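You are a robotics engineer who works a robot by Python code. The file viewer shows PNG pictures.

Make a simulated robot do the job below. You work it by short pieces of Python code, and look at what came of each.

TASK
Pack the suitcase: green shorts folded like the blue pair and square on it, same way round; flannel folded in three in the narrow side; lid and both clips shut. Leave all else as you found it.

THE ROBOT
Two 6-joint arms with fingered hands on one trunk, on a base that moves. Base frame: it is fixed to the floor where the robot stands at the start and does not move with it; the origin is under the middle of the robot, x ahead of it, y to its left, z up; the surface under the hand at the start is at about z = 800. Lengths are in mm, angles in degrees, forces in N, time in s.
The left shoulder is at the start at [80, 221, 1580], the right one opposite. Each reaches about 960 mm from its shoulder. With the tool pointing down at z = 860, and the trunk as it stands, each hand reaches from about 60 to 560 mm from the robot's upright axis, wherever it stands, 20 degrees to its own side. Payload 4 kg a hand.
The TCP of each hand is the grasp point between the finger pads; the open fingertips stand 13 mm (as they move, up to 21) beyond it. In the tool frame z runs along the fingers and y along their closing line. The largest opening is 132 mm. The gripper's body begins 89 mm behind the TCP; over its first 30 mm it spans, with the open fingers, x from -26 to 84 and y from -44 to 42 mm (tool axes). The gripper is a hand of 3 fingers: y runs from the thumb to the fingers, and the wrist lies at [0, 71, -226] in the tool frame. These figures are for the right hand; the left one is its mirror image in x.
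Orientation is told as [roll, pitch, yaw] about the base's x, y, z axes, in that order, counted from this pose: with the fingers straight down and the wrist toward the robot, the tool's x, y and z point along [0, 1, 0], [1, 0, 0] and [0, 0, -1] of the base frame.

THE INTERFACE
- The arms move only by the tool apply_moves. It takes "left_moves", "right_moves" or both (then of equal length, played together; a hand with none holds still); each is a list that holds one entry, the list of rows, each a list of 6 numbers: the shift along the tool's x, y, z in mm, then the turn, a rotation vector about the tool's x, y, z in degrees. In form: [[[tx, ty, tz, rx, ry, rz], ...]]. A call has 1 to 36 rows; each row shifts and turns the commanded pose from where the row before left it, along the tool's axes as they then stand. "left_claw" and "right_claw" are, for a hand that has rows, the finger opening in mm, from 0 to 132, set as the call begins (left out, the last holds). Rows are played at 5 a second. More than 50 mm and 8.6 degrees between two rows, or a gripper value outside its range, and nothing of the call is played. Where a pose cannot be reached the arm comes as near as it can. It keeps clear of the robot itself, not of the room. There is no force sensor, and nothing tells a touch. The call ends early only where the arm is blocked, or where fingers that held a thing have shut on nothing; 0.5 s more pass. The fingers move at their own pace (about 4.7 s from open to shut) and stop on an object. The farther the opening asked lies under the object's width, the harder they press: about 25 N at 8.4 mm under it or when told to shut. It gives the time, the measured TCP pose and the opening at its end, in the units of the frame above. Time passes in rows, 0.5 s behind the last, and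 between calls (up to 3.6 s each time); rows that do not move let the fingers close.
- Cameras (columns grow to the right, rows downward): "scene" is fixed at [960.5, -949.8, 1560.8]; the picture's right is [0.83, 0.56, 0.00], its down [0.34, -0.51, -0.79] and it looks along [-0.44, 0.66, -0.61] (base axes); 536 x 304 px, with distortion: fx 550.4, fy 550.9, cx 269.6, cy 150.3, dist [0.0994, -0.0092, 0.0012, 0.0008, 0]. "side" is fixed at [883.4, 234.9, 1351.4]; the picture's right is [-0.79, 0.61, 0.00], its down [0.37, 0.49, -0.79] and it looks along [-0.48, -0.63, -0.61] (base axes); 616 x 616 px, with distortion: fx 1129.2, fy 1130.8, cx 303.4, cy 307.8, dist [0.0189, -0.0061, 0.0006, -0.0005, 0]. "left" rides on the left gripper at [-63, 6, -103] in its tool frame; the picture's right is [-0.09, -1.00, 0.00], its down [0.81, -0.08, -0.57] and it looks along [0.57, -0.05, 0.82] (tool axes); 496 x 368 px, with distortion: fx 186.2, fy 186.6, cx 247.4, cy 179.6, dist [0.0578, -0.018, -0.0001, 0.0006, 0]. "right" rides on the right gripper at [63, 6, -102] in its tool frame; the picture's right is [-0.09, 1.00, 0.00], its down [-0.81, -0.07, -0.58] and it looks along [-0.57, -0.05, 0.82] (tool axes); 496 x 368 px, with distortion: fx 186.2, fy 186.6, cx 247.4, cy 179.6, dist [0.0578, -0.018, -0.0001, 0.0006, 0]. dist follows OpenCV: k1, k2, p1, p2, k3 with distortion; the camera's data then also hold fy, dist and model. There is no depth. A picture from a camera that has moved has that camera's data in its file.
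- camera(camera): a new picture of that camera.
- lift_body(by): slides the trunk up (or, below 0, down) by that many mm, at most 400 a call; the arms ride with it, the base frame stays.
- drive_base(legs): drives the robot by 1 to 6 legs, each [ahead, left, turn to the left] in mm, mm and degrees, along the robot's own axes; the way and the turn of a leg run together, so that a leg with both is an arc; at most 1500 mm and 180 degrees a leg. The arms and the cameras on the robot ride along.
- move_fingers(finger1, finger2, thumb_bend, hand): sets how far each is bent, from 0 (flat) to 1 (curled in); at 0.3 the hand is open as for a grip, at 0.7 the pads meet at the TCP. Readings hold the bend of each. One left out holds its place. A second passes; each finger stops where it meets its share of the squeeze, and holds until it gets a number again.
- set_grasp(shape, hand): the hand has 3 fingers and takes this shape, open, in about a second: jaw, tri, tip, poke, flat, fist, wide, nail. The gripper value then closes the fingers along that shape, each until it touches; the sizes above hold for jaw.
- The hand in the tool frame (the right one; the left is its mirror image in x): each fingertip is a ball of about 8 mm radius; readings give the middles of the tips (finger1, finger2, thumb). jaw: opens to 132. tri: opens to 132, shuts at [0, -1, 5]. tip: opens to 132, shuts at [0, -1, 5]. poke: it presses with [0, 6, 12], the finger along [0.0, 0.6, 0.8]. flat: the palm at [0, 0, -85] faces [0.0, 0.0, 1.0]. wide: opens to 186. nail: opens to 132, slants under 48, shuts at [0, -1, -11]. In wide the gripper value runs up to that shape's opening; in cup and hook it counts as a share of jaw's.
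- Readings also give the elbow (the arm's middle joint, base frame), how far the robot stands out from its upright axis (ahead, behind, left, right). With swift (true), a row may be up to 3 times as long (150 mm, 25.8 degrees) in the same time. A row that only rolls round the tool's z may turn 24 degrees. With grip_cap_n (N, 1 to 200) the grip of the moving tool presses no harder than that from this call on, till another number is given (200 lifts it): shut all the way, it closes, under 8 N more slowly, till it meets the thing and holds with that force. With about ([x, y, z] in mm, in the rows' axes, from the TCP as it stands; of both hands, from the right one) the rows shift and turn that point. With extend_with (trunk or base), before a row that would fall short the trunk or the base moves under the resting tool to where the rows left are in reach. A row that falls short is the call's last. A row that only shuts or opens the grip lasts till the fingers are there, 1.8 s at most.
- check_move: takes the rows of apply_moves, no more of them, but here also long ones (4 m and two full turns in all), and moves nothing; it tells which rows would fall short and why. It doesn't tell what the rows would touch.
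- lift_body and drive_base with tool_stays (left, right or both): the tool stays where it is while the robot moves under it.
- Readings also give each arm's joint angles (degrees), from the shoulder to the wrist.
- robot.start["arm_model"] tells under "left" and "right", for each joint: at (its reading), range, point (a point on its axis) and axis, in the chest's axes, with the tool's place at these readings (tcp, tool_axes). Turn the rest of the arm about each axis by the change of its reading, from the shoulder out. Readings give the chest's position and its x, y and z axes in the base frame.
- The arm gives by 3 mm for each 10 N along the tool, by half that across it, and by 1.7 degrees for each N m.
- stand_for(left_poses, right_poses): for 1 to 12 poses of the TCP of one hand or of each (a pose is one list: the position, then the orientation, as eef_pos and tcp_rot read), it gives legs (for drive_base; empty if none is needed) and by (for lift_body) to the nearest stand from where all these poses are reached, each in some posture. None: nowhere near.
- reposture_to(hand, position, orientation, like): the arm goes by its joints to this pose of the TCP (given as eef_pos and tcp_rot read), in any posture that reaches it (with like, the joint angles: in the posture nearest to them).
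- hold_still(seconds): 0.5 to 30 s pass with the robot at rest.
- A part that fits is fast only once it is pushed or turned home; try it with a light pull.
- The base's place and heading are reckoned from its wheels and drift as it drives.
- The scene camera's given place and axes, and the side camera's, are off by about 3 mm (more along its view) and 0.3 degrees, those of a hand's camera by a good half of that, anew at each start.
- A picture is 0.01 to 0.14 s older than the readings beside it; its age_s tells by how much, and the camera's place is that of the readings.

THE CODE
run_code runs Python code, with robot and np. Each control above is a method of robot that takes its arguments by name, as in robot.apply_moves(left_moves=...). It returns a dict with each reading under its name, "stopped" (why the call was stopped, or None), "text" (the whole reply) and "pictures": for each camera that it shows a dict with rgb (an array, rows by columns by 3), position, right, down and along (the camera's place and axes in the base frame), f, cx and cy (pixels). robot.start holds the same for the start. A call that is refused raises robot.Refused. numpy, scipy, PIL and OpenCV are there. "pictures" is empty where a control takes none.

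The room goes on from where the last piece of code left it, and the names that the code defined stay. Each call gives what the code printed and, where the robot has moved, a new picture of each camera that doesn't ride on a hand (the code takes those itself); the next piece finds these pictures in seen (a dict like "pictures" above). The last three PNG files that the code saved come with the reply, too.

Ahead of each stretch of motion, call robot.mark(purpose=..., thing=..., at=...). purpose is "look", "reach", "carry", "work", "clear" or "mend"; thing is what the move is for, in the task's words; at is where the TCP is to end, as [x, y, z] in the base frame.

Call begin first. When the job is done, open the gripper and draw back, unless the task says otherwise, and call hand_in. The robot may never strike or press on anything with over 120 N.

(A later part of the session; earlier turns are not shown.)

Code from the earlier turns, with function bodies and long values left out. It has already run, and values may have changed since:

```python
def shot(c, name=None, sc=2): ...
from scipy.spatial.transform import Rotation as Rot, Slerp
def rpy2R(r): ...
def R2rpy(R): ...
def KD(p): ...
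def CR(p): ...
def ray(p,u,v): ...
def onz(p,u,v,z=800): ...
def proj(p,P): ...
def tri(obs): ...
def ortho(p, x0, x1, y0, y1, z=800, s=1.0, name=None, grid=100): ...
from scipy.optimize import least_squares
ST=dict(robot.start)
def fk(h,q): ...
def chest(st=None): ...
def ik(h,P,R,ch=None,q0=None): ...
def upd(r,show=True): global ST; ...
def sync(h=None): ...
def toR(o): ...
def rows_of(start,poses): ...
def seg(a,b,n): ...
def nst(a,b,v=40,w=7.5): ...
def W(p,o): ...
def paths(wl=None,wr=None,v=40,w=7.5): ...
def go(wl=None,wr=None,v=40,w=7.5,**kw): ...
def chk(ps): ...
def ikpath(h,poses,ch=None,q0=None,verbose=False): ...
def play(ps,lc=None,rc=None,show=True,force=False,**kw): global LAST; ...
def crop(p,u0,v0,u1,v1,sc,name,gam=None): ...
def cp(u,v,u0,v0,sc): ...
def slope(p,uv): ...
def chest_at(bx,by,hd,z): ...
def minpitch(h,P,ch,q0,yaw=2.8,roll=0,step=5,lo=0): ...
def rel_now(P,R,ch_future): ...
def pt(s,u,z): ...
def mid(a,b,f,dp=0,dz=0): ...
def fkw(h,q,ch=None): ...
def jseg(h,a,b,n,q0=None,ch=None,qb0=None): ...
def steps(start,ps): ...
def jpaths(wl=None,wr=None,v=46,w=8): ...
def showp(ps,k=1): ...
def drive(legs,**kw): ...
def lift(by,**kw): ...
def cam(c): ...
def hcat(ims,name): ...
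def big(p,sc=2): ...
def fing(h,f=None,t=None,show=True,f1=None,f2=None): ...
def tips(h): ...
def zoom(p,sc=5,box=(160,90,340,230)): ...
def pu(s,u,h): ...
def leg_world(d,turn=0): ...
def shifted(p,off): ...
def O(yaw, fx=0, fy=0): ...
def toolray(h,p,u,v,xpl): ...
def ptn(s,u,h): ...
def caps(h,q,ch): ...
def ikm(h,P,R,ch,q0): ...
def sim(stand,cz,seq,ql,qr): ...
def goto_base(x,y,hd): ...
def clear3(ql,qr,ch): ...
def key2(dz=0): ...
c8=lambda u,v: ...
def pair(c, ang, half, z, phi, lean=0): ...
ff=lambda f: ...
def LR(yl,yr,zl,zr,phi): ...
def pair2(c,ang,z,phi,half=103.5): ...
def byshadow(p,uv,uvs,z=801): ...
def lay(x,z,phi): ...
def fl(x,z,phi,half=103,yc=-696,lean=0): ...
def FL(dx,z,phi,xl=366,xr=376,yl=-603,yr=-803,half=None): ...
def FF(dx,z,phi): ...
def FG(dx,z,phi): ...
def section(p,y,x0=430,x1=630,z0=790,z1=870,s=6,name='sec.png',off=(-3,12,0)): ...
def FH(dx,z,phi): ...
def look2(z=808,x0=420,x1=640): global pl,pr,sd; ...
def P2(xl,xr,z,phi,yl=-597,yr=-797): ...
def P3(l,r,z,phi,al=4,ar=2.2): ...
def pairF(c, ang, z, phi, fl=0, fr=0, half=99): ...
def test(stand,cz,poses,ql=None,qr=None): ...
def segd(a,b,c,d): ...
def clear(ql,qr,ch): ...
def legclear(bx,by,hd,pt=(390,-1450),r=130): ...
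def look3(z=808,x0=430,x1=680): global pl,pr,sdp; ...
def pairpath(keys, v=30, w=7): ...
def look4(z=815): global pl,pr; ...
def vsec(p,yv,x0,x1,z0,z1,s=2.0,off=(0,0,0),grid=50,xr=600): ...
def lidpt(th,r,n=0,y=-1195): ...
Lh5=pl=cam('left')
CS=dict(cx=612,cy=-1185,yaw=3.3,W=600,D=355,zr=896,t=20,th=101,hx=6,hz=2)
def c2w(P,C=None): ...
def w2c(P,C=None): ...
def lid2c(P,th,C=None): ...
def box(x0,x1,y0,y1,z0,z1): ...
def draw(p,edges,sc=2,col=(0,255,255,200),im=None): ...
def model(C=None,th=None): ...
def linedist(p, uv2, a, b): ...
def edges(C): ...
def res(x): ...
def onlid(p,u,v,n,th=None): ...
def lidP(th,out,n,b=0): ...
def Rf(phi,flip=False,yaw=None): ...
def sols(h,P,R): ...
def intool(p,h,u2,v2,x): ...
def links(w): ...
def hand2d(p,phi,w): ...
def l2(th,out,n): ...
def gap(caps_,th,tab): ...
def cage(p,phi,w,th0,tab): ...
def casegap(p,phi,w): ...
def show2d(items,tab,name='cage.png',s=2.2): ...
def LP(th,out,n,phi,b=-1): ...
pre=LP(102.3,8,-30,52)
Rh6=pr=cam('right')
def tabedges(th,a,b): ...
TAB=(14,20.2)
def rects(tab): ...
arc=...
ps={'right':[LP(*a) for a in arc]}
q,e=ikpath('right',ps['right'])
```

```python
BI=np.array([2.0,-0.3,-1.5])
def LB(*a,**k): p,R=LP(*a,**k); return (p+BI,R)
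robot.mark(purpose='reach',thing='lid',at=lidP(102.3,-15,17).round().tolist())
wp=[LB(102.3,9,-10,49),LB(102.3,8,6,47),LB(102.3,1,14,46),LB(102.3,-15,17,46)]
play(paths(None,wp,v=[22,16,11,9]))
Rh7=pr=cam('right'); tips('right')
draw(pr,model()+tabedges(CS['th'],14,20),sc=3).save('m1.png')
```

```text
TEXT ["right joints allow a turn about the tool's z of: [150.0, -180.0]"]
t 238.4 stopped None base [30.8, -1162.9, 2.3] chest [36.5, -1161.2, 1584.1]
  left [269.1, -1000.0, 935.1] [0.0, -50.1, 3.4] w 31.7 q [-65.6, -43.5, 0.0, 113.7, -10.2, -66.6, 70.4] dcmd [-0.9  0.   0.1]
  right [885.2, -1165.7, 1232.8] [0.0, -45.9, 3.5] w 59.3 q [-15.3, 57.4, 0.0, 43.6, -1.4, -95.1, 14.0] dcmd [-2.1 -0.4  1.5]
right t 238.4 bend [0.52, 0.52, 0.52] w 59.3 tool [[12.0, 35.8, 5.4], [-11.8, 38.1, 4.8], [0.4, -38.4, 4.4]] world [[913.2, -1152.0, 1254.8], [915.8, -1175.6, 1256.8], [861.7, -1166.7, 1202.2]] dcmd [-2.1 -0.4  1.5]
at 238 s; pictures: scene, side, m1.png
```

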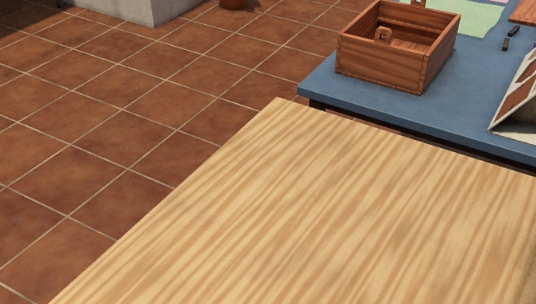

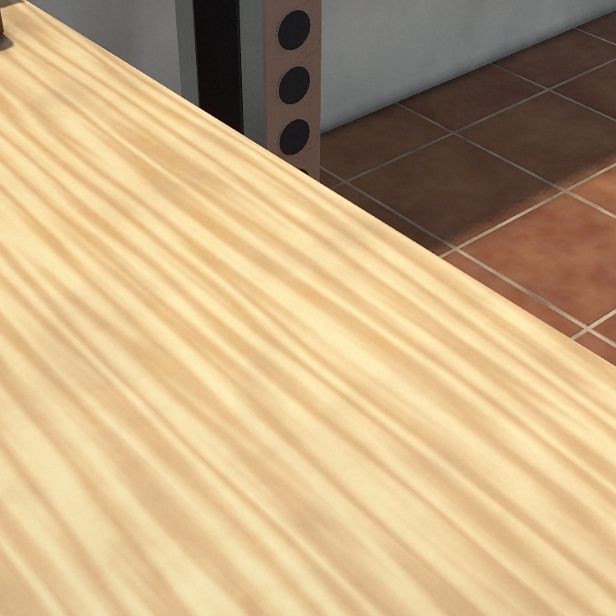

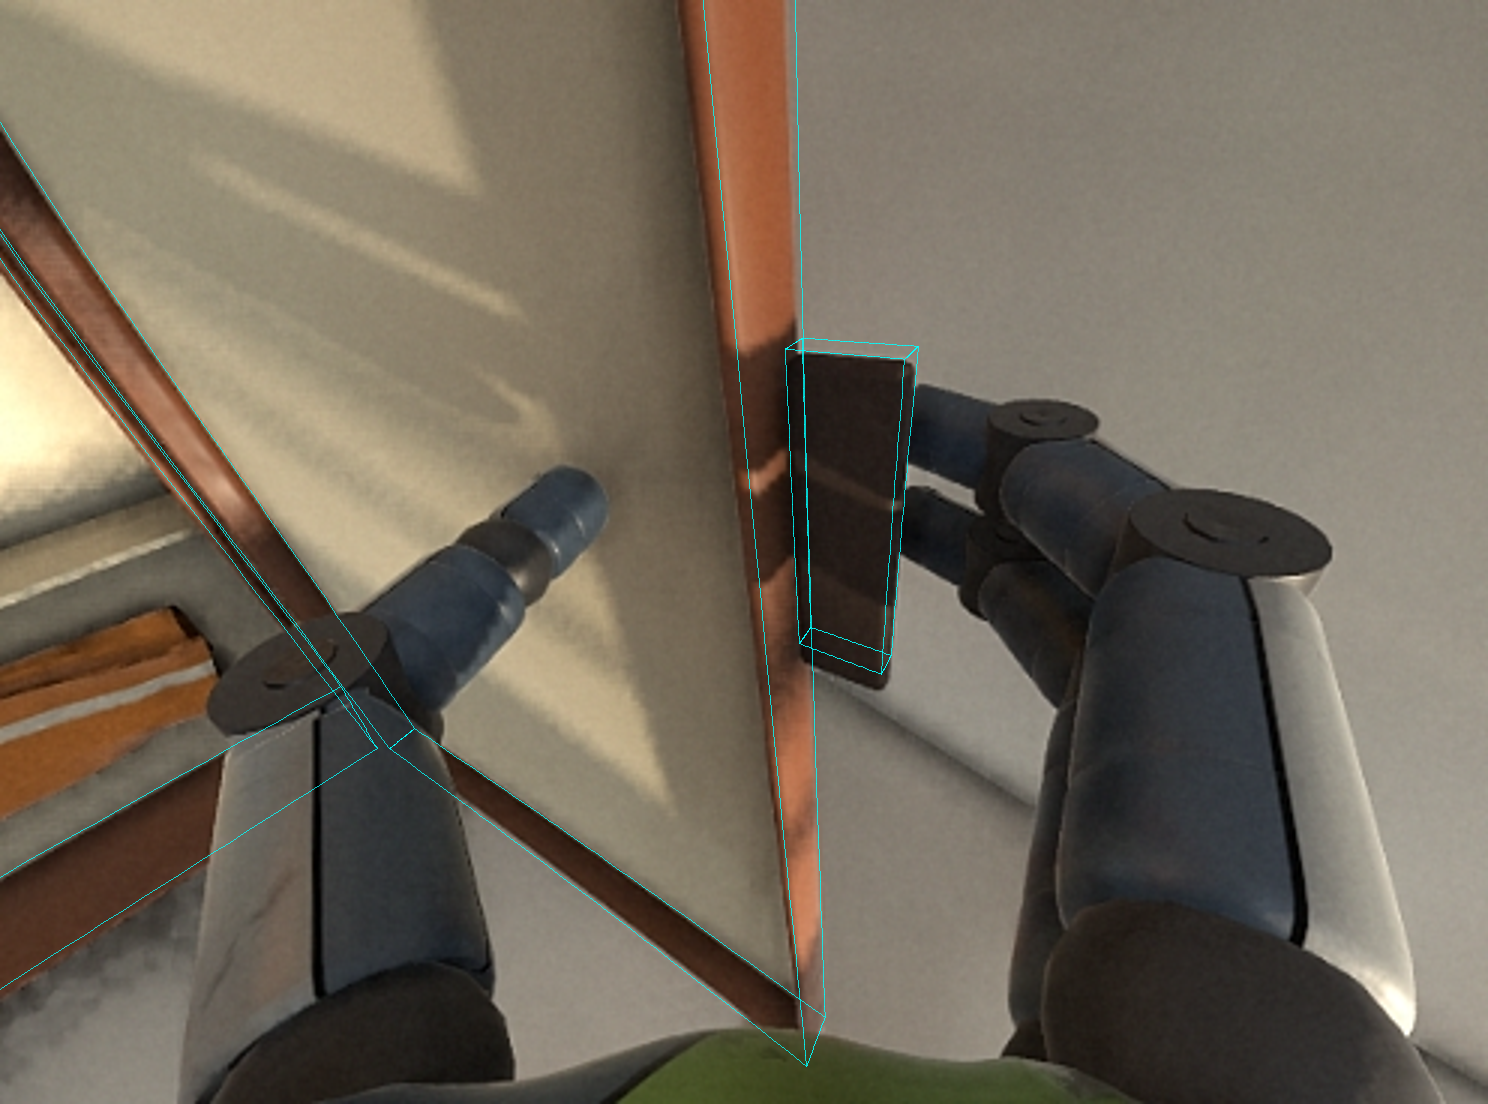

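```python
A=np.array(arc)[::-1]
def arcpose(th): 
    return LB(th,*[np.interp(th,A[:,0],A[:,i]) for i in (1,2,3)])
robot.mark(purpose='work',thing='lid',at=lidP(0,10,10).round().tolist())
ths=[101,99,96.5,93.5,90.5,87.5,84.5,81.5,78,74,70,66,62,59]
play({'right':[arcpose(t) for t in ths]})
def fitth(p,pts,edge='ltop',th0=60):
    def r(x):
        C=dict(CS); C['th']=x[0]; E=edges(C); return [linedist(p,uv,*E[edge]) for uv in pts]
    s=least_squares(r,[th0]); return s.x[0],s.fun
Rh8=pr=cam('right'); pl=cam('left'); tips('right')
print(cage(l2(59,-20,12),58,59,59,TAB))
hcat([draw(pl,model(th=59)),draw(pr,model(th=59)+tabedges(59,14,20))],'m1.png')
```

```text
TEXT ["right joints allow a turn about the tool's z of: [140.0, -190.0]"]
t 242.0 stopped None base [30.8, -1162.9, 2.3] chest [35.1, -1161.5, 1584.1]
  left [268.9, -1000.4, 935.1] [0.1, -50.1, 3.4] w 31.7 q [-65.1, -43.4, 0.0, 113.7, -10.1, -66.5, 69.9] dcmd [-1.1 -0.4  0.1]
  right [630.2, -1181.3, 1195.9] [0.2, -58.0, 3.5] w 59.7 q [-25.7, 8.5, 0.0, 114.9, -7.5, -106.7, 21.1] dcmd [-2.  -0.8  1.3]
right t 242.0 bend [0.52, 0.52, 0.52] w 59.7 tool [[12.2, 38.3, 5.4], [-11.8, 38.1, 4.8], [0.4, -38.4, 4.4]] world [[654.2, -1167.6, 1225.5], [655.2, -1191.6, 1225.6], [613.6, -1181.9, 1161.0]] dcmd [-2.  -0.8  1.3]
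(54.2, 61.3)
at 242 s; pictures: scene, side, m1.png
```

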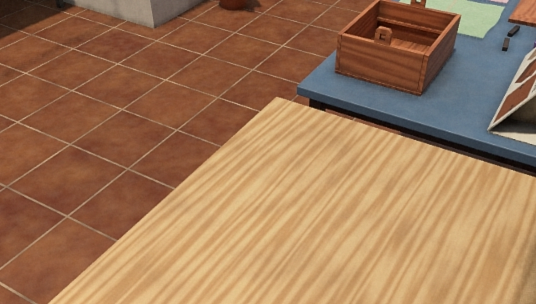

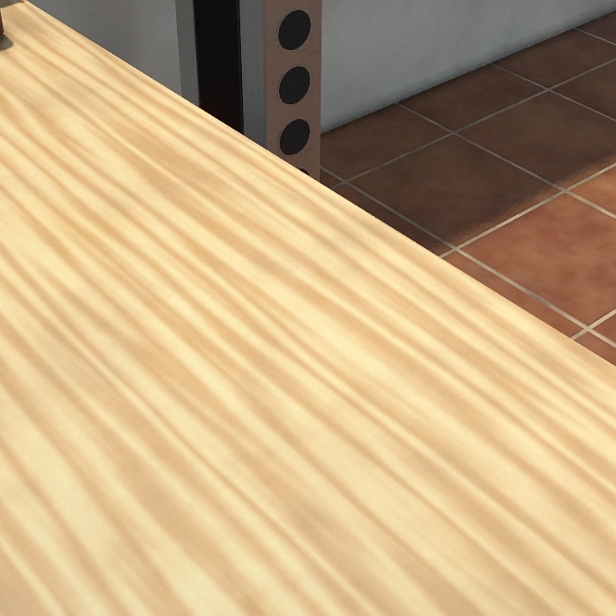

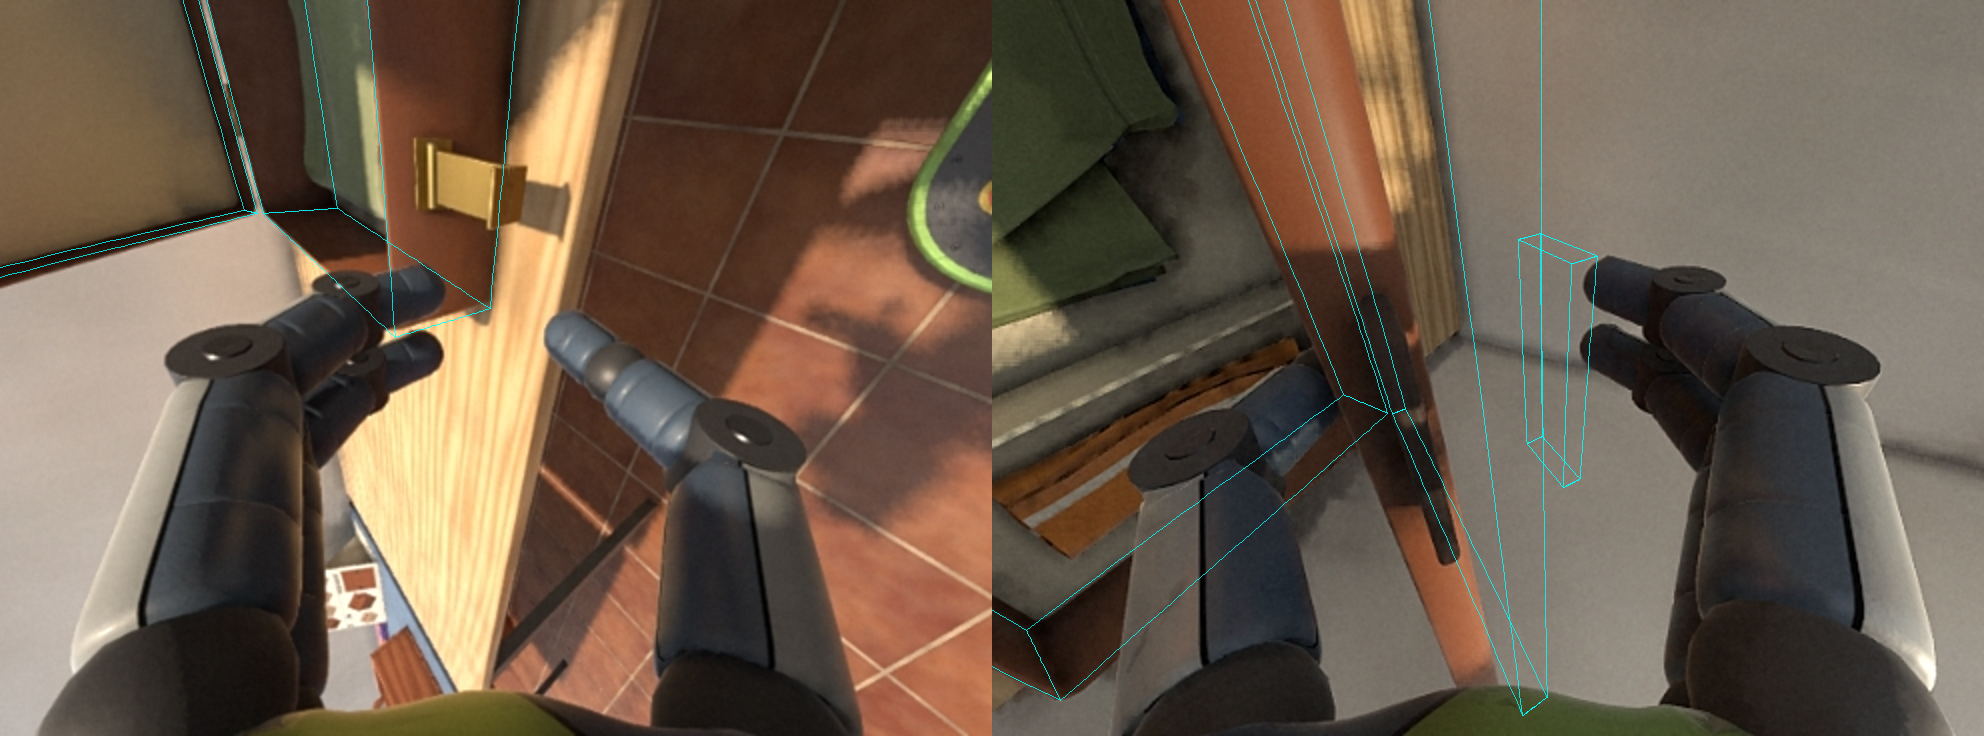

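```python
th,f=fitth(pr,[(1165-992,0),(1290-992,290),(1440-992,680)],'ltop',54); print(th,f)
def edges2(C):
    D,Wd,zr,t=C['D']/2,C['W']/2,C['zr'],C['t']; L=lambda a,b:tuple(c2w(lid2c([a,b],C['th'],C),C))
    return L((-D,-Wd,zr+1),(-D,Wd,zr+1))
def r_(x):
    C=dict(CS); C['th']=x[0]; return [linedist(pr,uv,*edges2(C)) for uv in [(1165-992,0),(1290-992,290),(1440-992,680)]]
s=least_squares(r_,[54]); th=s.x[0]; print('rim edge',th,s.fun)
im=draw(pr,model(th=th)+tabedges(th,11,17),sc=3); im.save('m1.png')
crop(pr,130,100,270,330,4,'c.png',gam=(0,150))
```

```text
50.34644885013811 [ 0.74668941  0.36902565 -3.39074202]
rim edge 53.540297651786716 [ 0.74668941  0.36902565 -3.39074202]
at 242 s; pictures: m1.png, c.png
```

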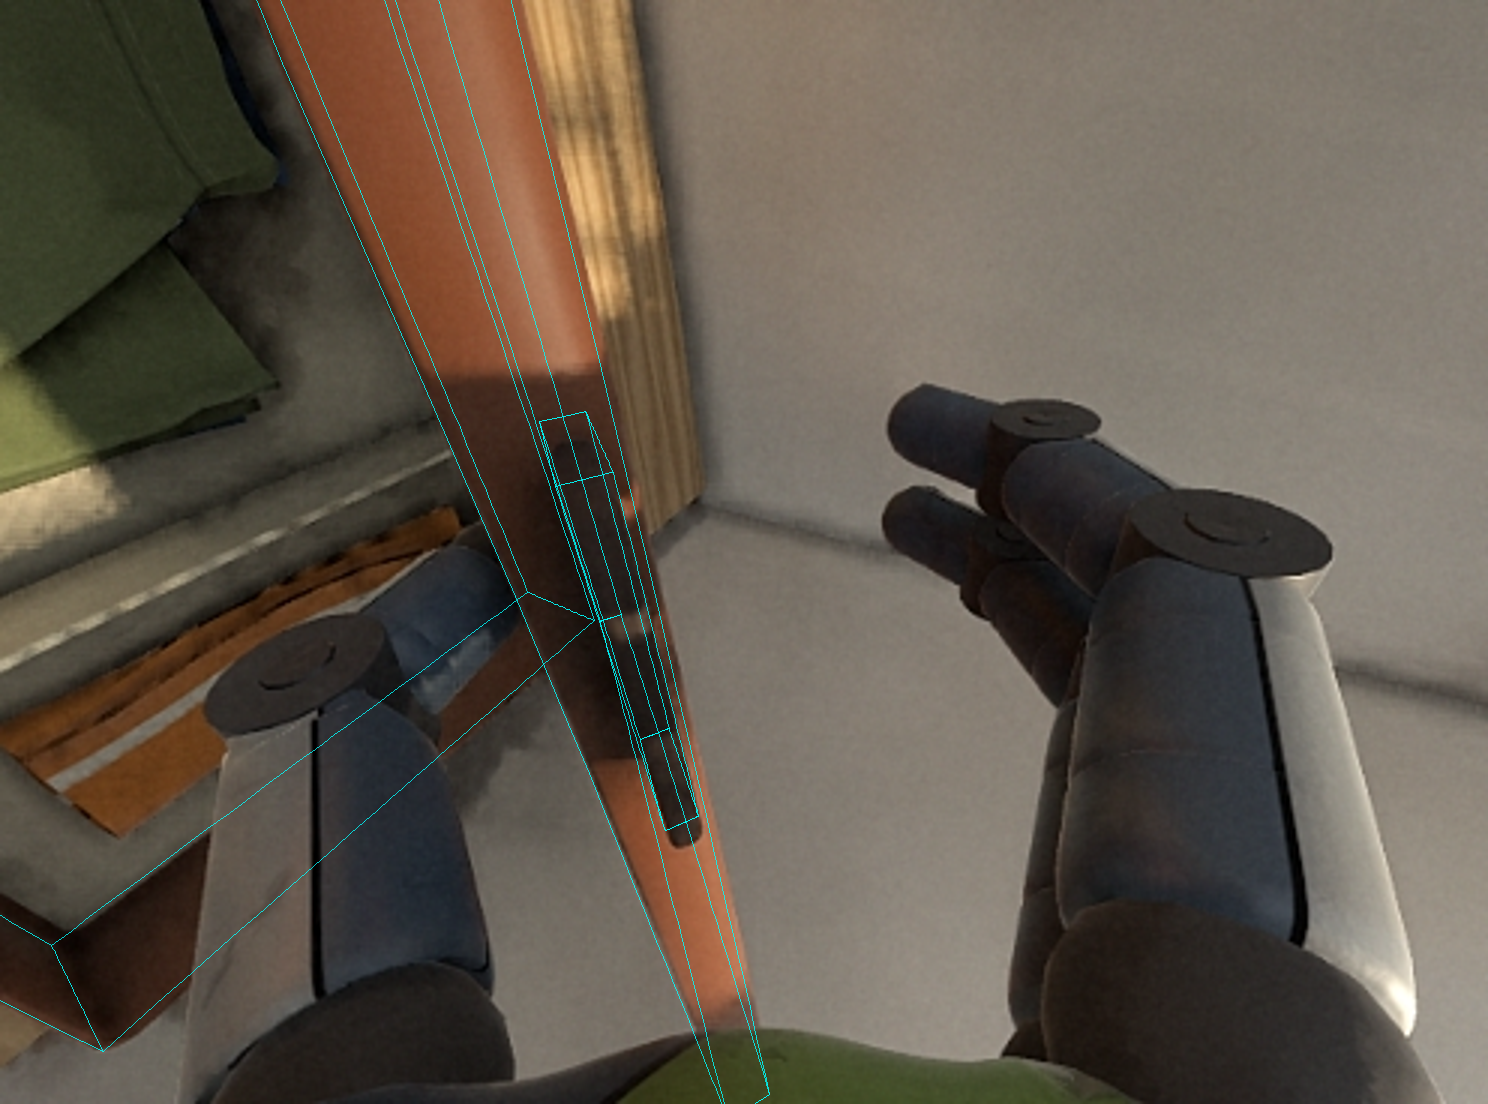

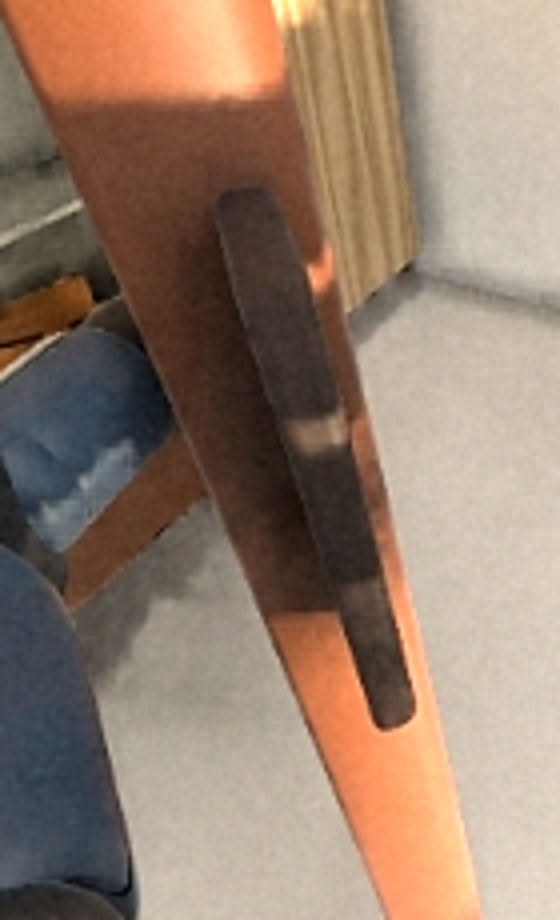

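```python
TAB=(11,17)
def rects(tab): return [(-355,0,17,21),(-6,0,0,21),(0,18.5,tab[0],tab[1])]
def tcp_from_thumb(tp,phi,w=59):
    return np.array(tp)-hand2d([0,0],phi,w)['t'][0][0]
def rest(p,phi,w,th0):
    H=hand2d(p,phi,w); th=th0
    while gap(H['t'],th,TAB)<0: th+=.1
    while th>0 and gap(H['t'],th-.05,TAB)>0: th-=.05
    return th
def w3(p2,b=-2): return c2w([p2[0],b,p2[1]])[0]
pn=w2c(ST['right_eef_pos'])[0]; print(pn, rest(pn[[0,2]],58,59,58))
# thumb tip keys: (lid angle, out, n, phi)
K=[(53.6,-36,6,58),(45,-36,2,57),(35,-34,-2,57),(25,-30,-4,58),(17,-20,-7,60),(11,-8,-8.5,62),(7,0,-7.5,63),(4.5,7,-3,63),(2.5,11,2,63),(0.8,12,3,63),(0,12,-1,63)]
items=[]
for th,o,n,phi in K:
    p=tcp_from_thumb(l2(th,o,n),phi); r=rest(p,phi,59,th+4); items.append((p,phi,59,round(r,1)))
    print(th,p.round(1),'rests',round(r,1),'fingers',round(gap(hand2d(p,phi,59)['f'],r,TAB),1),'case',casegap(p,phi,59))
show2d(items,TAB)
```

```text
[  17.26678801   -2.11224035 1195.9       ] 53.90000000000023
53.6 [  10.8 1197.5] rests 53.2 fingers 46.3 case 287.1
45 [ -28.9 1163.1] rests 44.2 fingers 49.9 case 242.9
35 [ -69.3 1117.7] rests 34.5 fingers 47.5 case 189.9
25 [-102.5 1068.2] rests 25.0 fingers 42.1 case 133.2
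17 [-130.  1025.5] rests 16.9 fingers 38.3 case 86.4
11 [-151.1  992. ] rests 10.9 fingers 35.2 case 51.9
7 [-162.8  969.7] rests 7.1 fingers 33.7 case 29.3
4.5 [-170.6  959. ] rests 4.8 fingers 36.4 case 19.3
2.5 [-175.   951.4] rests 2.5 fingers 42.2 case 13.7
0.8 [-176.4  941.4] rests 0.9 fingers 41.3 case 6.8
0 [-176.4  932.2] rests -0.0 fingers 37.7 case 3.7
at 242 s; pictures: cage.png
```

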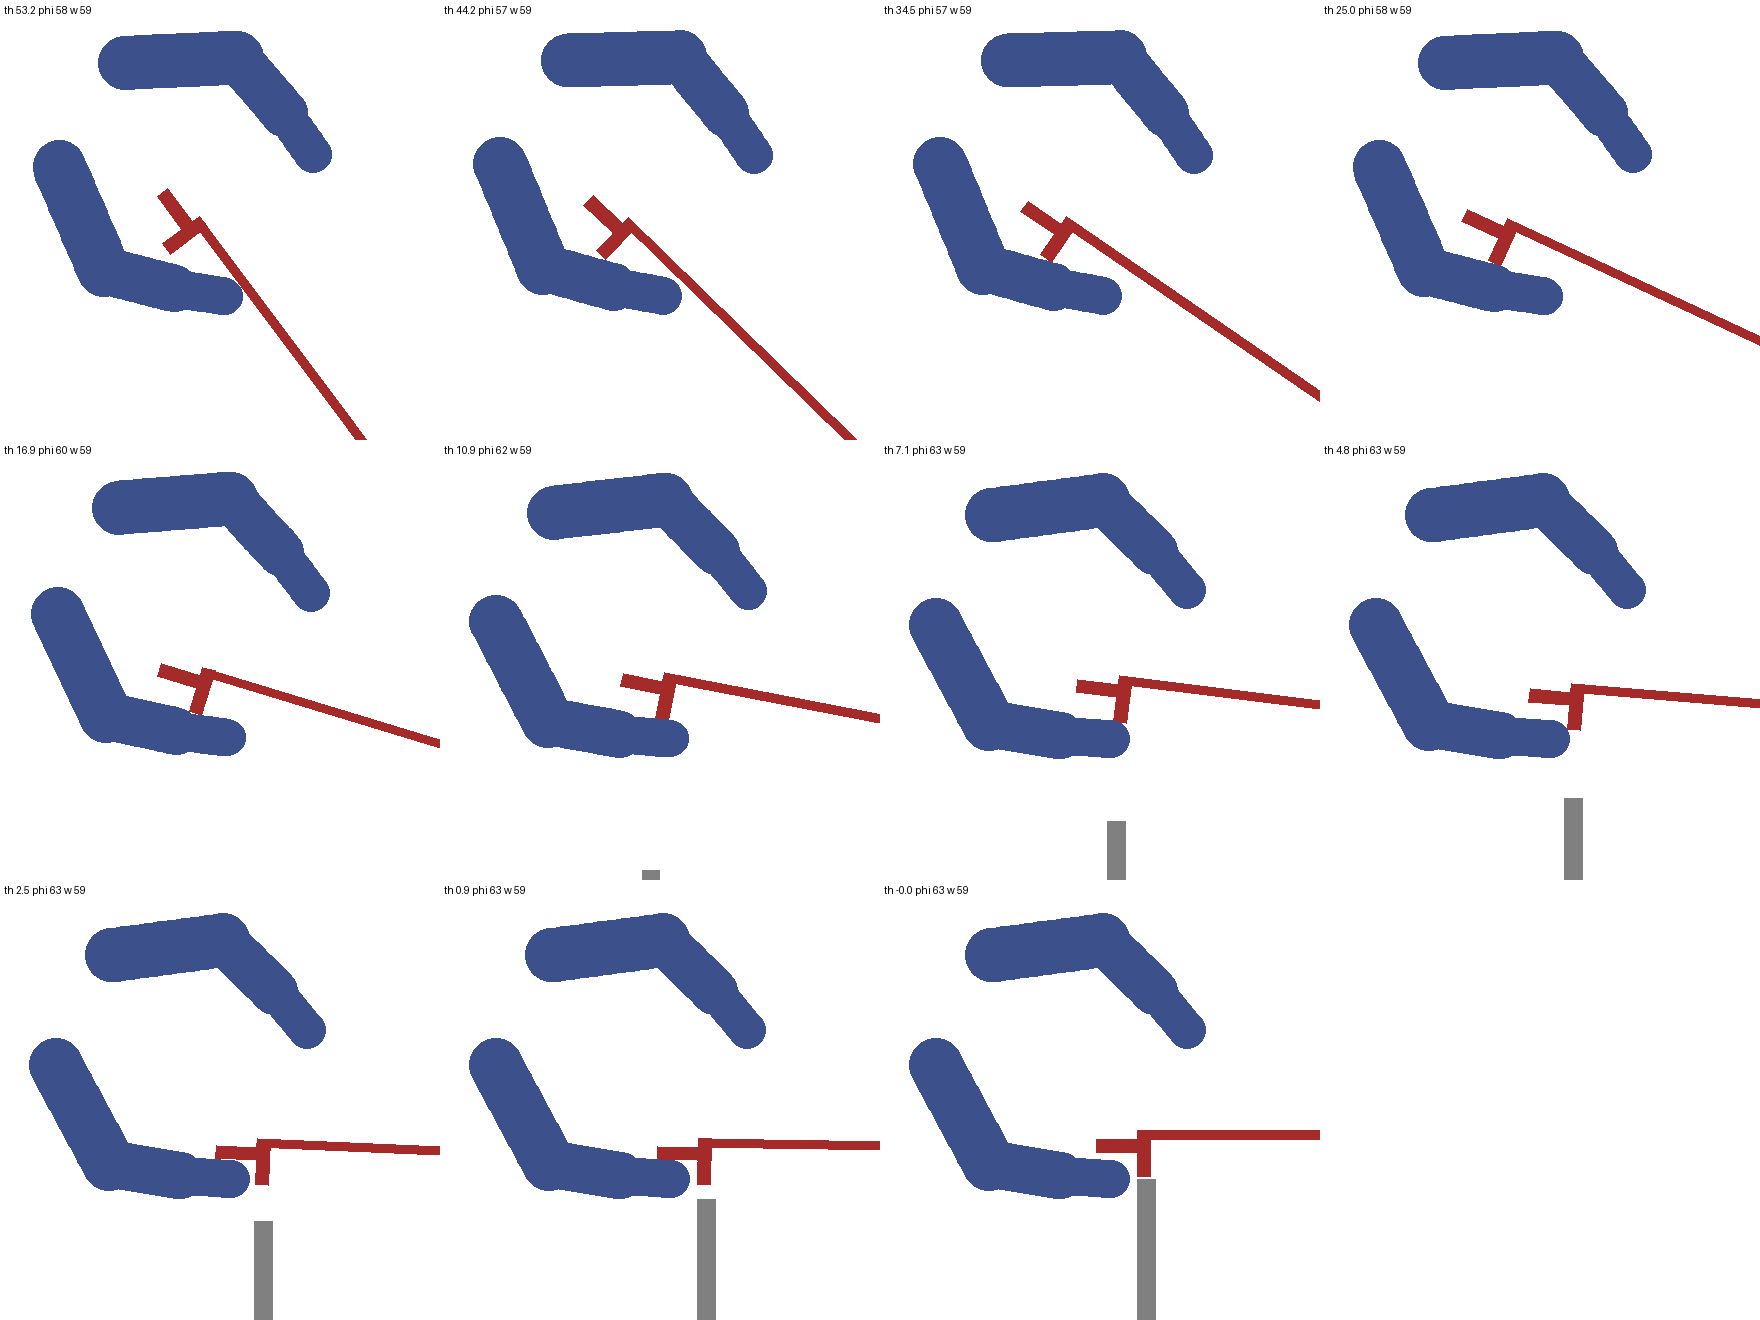

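```python
KP=[(w3(p)+BI,Rf(phi)) for p,phi,_,_ in items]
ps=paths(None,KP[1:9],v=[24,24,24,22,16,12,7,5])
q,e=ikpath('right',ps['right']); print(len(q),e.max(),[clear(ST['left_joint angles'],a,chest())[0] for a in q[::3]])
play(ps)
Rh9=pr=cam('right'); pl=cam('left'); tips('right')
hcat([draw(pl,model(th=2.5)),draw(pr,model(th=2.5)+tabedges(2.5,11,17))],'m1.png')
big(pr,3).save('r.png')
```

```text
22 2.8799783789733465e-08 [242, 236, 216, 166, 129, 106, 94, 85]
TEXT ["right joints allow a turn about the tool's z of: [70.0, -240.0]"]
t 247.0 stopped None base [30.8, -1162.9, 2.3] chest [33.9, -1162.0, 1584.1]
  left [268.2, -1000.7, 935.3] [0.1, -50.1, 3.4] w 31.7 q [-65.1, -43.4, 0.0, 113.7, -10.1, -66.5, 69.9] dcmd [-1.8 -0.7  0.3]
  right [438.4, -1194.1, 950.7] [-0.1, -62.9, 3.4] w 59.1 q [-47.7, -20.9, 0.0, 99.7, -18.5, -63.9, 52.9] dcmd [-1.8 -1.2  0.8]
right t 247.0 bend [0.52, 0.52, 0.53] w 59.1 tool [[12.2, 38.3, 5.4], [-11.8, 38.1, 4.8], [0.4, -39.0, 4.7]] world [[459.9, -1180.6, 982.3], [460.7, -1204.6, 982.4], [424.8, -1194.5, 913.8]] dcmd [-1.8 -1.2  0.8]
at 247 s; pictures: scene, side, m1.png, r.png
```

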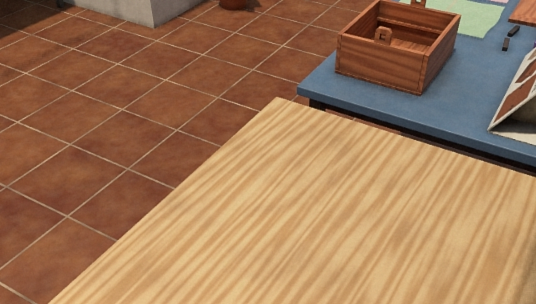

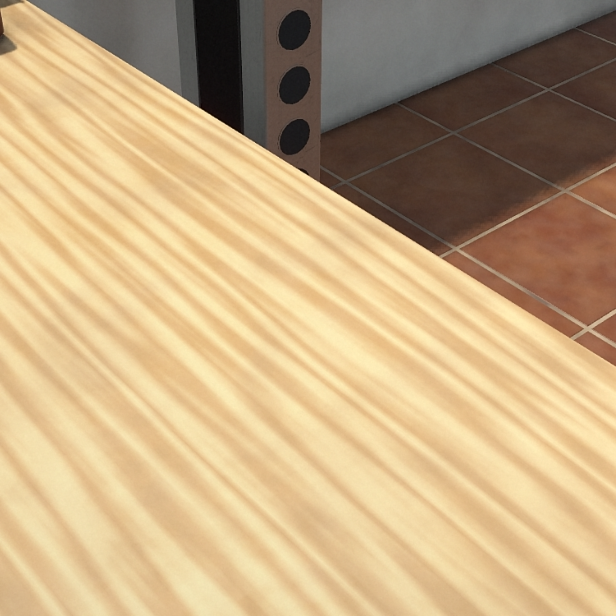

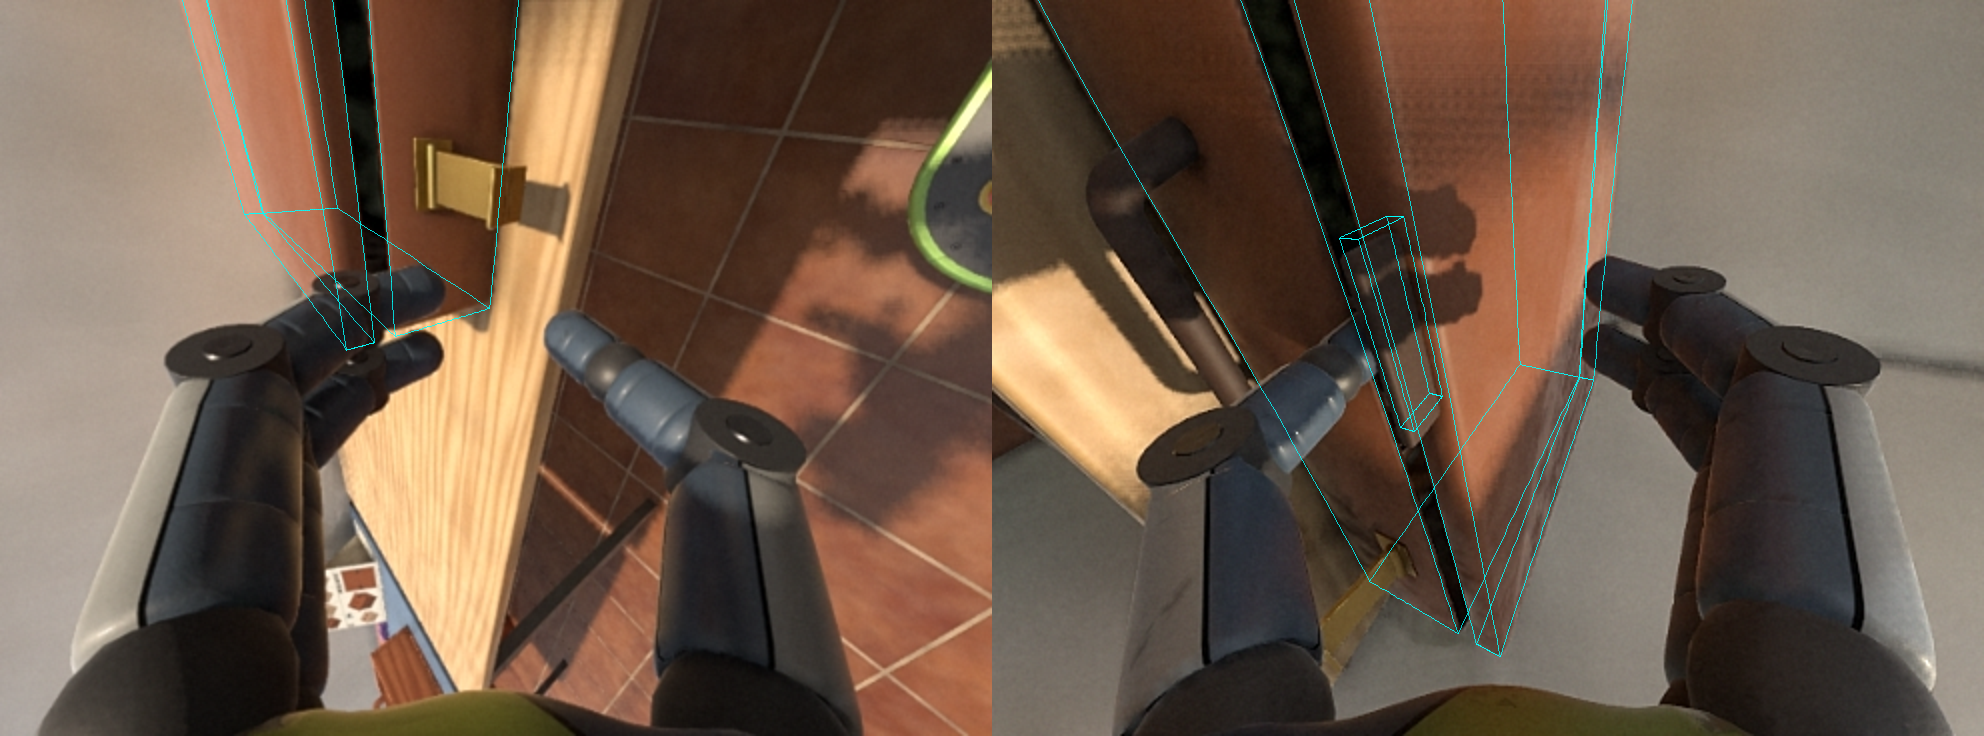

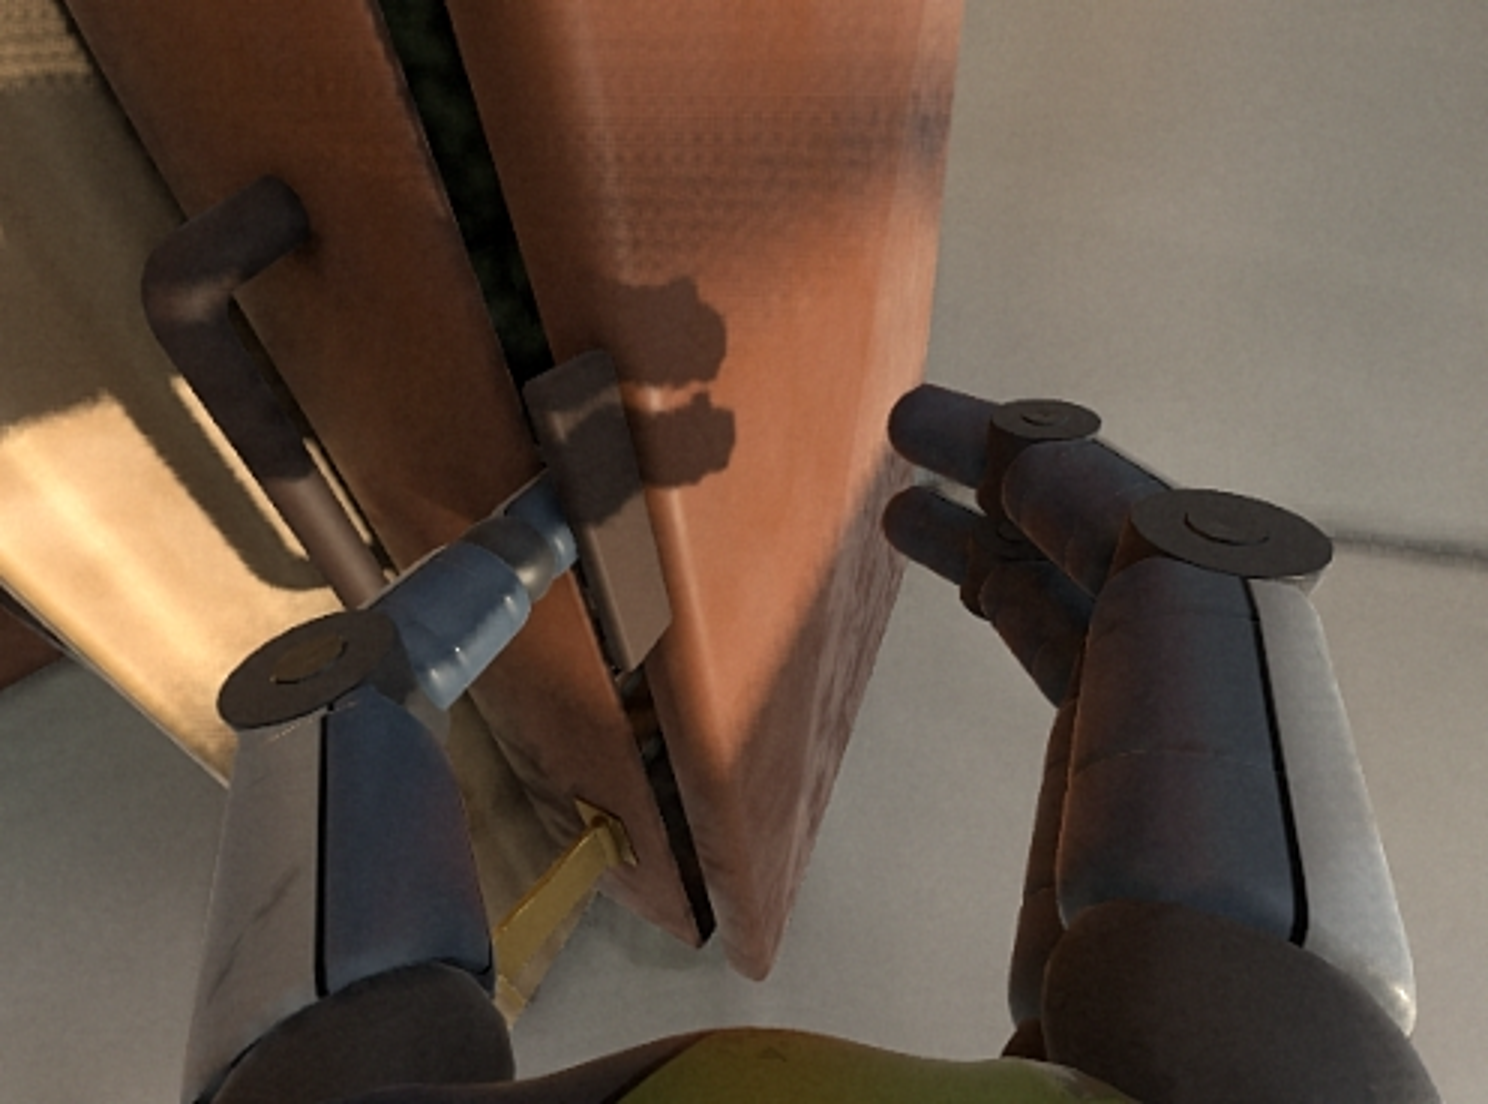

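```python
last=KP[10]; out=(last[0]+Rot.from_euler('z',CS['yaw'],degrees=True).apply([-22,0,-1]),last[1])
play(paths(None,[KP[9],KP[10],out],v=[5,5,11]))
Rh10=pr=cam('right'); Lh10=pl=cam('left')
hcat([draw(pl,model(th=0)),draw(pr,model(th=0)+tabedges(0,11,17))],'m1.png')
def oncase(p,u,v,axis,val):
    o,d=ray(p,u,v); o2=w2c(o)[0]; d2=w2c(o+d)[0]-o2; return (o2+d2*(val-o2[axis])/d2[axis]).round(1)
F=-CS['D']/2
P=lambda u,v:cp(u,v,185,50,10)
print('mount',[oncase(Lh5,*P(*q),0,F-1) for q in((222,180),(235,548),(412,190))])
for o in (3,5): print('barrel',o,[oncase(Lh5,*P(*q),0,F-o) for q in((315,213),(322,541))])
for o in (8,10): print('plate',o,[oncase(Lh5,*P(*q),0,F-o) for q in((340,253),(342,518))])
```

```text
TEXT ["right joints allow a turn about the tool's z of: [70.0, -260.0]"]
t 249.2 stopped None base [30.7, -1162.9, 2.3] chest [33.7, -1162.1, 1584.1]
  left [268.0, -1000.8, 935.3] [0.1, -50.1, 3.4] w 31.7 q [-65.1, -43.4, 0.0, 113.7, -10.1, -66.5, 69.9] dcmd [-2.  -0.8  0.3]
  right [415.0, -1195.6, 931.2] [-0.2, -62.9, 3.4] w 59.9 q [-52.2, -22.1, 0.0, 97.1, -20.2, -61.8, 58.8] dcmd [-1.9 -1.3  1.5]
mount [array([-178.5,  162.6,  874.9]), array([-178.5,  203.5,  874.9]), array([-178.5,  163. ,  847.8])]
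barrel 3 [array([-180.5,  165.4,  863.4]), array([-180.5,  203.1,  862.8])]
barrel 5 [array([-182.5,  165.2,  864.7]), array([-182.5,  202.5,  864. ])]
plate 8 [array([-185.5,  168.9,  863.1]), array([-185.5,  199. ,  862.8])]
plate 10 [array([-187.5,  168.6,  864.3]), array([-187.5,  198.4,  864.1])]
at 249 s; pictures: scene, side, m1.png
```

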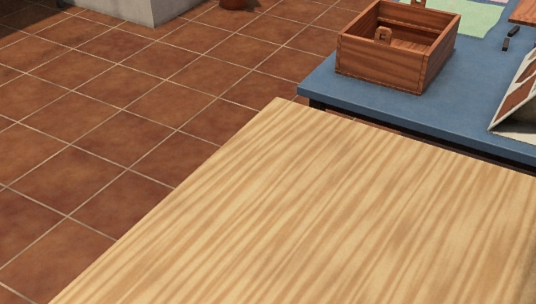

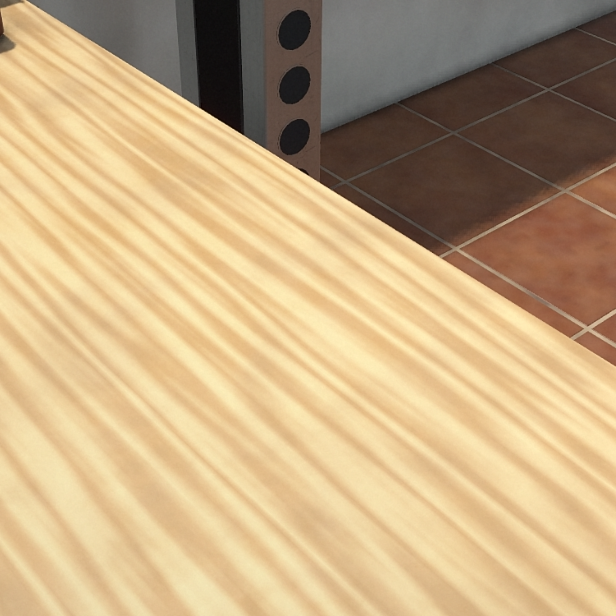

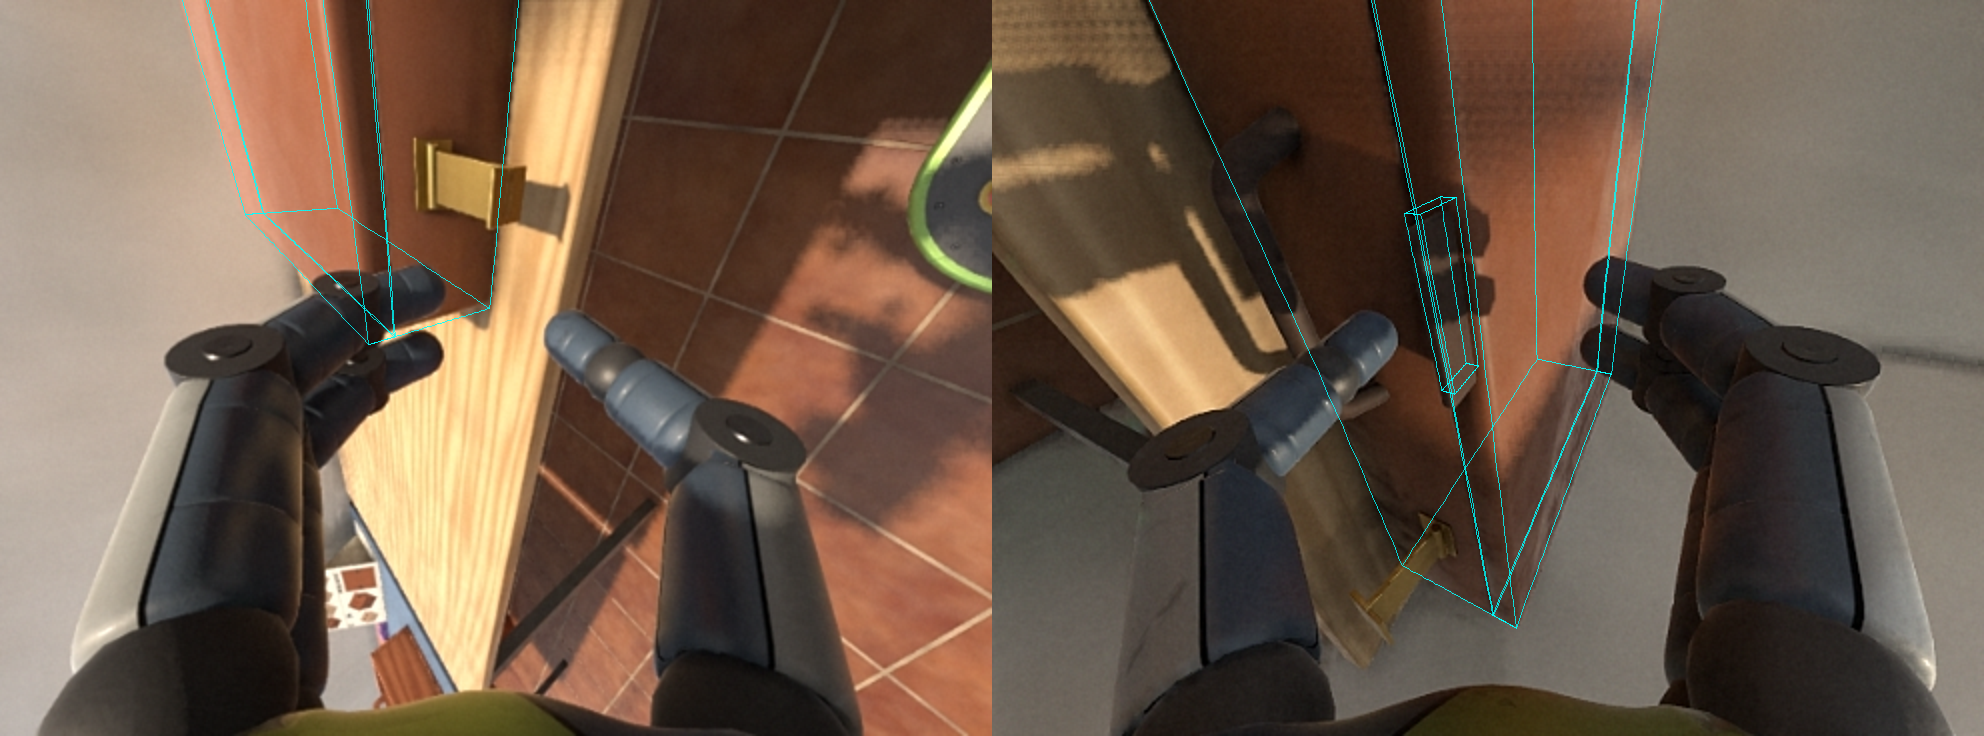

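```python
for name,q,b in (('hook R',(625,338),168.5),('hook L',(600,640),198.5),('lip R',(785,328),168.5),('lip L',(755,605),198.5),('plate end R',(690,332),168.5),('plate L',(590,595),198.5)):
    print(name,oncase(Lh5,*P(*q),1,b))
crop(Rh10,165,240,250,345,9,'c.png',gam=(0,170))
def clipedges(b0,ang,L=58,hk=10,lp=14,H=(5,862)):
    E=box(-L,0,b0-15,b0+15,-1.5,1.5)+box(-L,-L+3,b0-15,b0+15,-lp,hk)
    R=Rot.from_euler('y',ang,degrees=True)
    return [tuple(c2w(R.apply(np.array(e,float))+[F-H[0],0,H[1]])) for e in E]
a=draw(Lh10,clipedges(183.5,0),sc=8).crop((185*8,50*8,295*8,130*8)); b=draw(Rh10,clipedges(-183.5,0),sc=8).crop((165*8,240*8,250*8,345*8))
hcat([a,b],'m1.png')
```

```text
hook R [-240.6  168.5  863.4]
hook L [-242.3  198.5  865. ]
lip R [-238.2  168.5  837.8]
lip L [-238.4  198.5  837.1]
plate end R [-238.6  168.5  852.6]
plate L [-227.4  198.5  854.4]
at 249 s; pictures: c.png, m1.png
```

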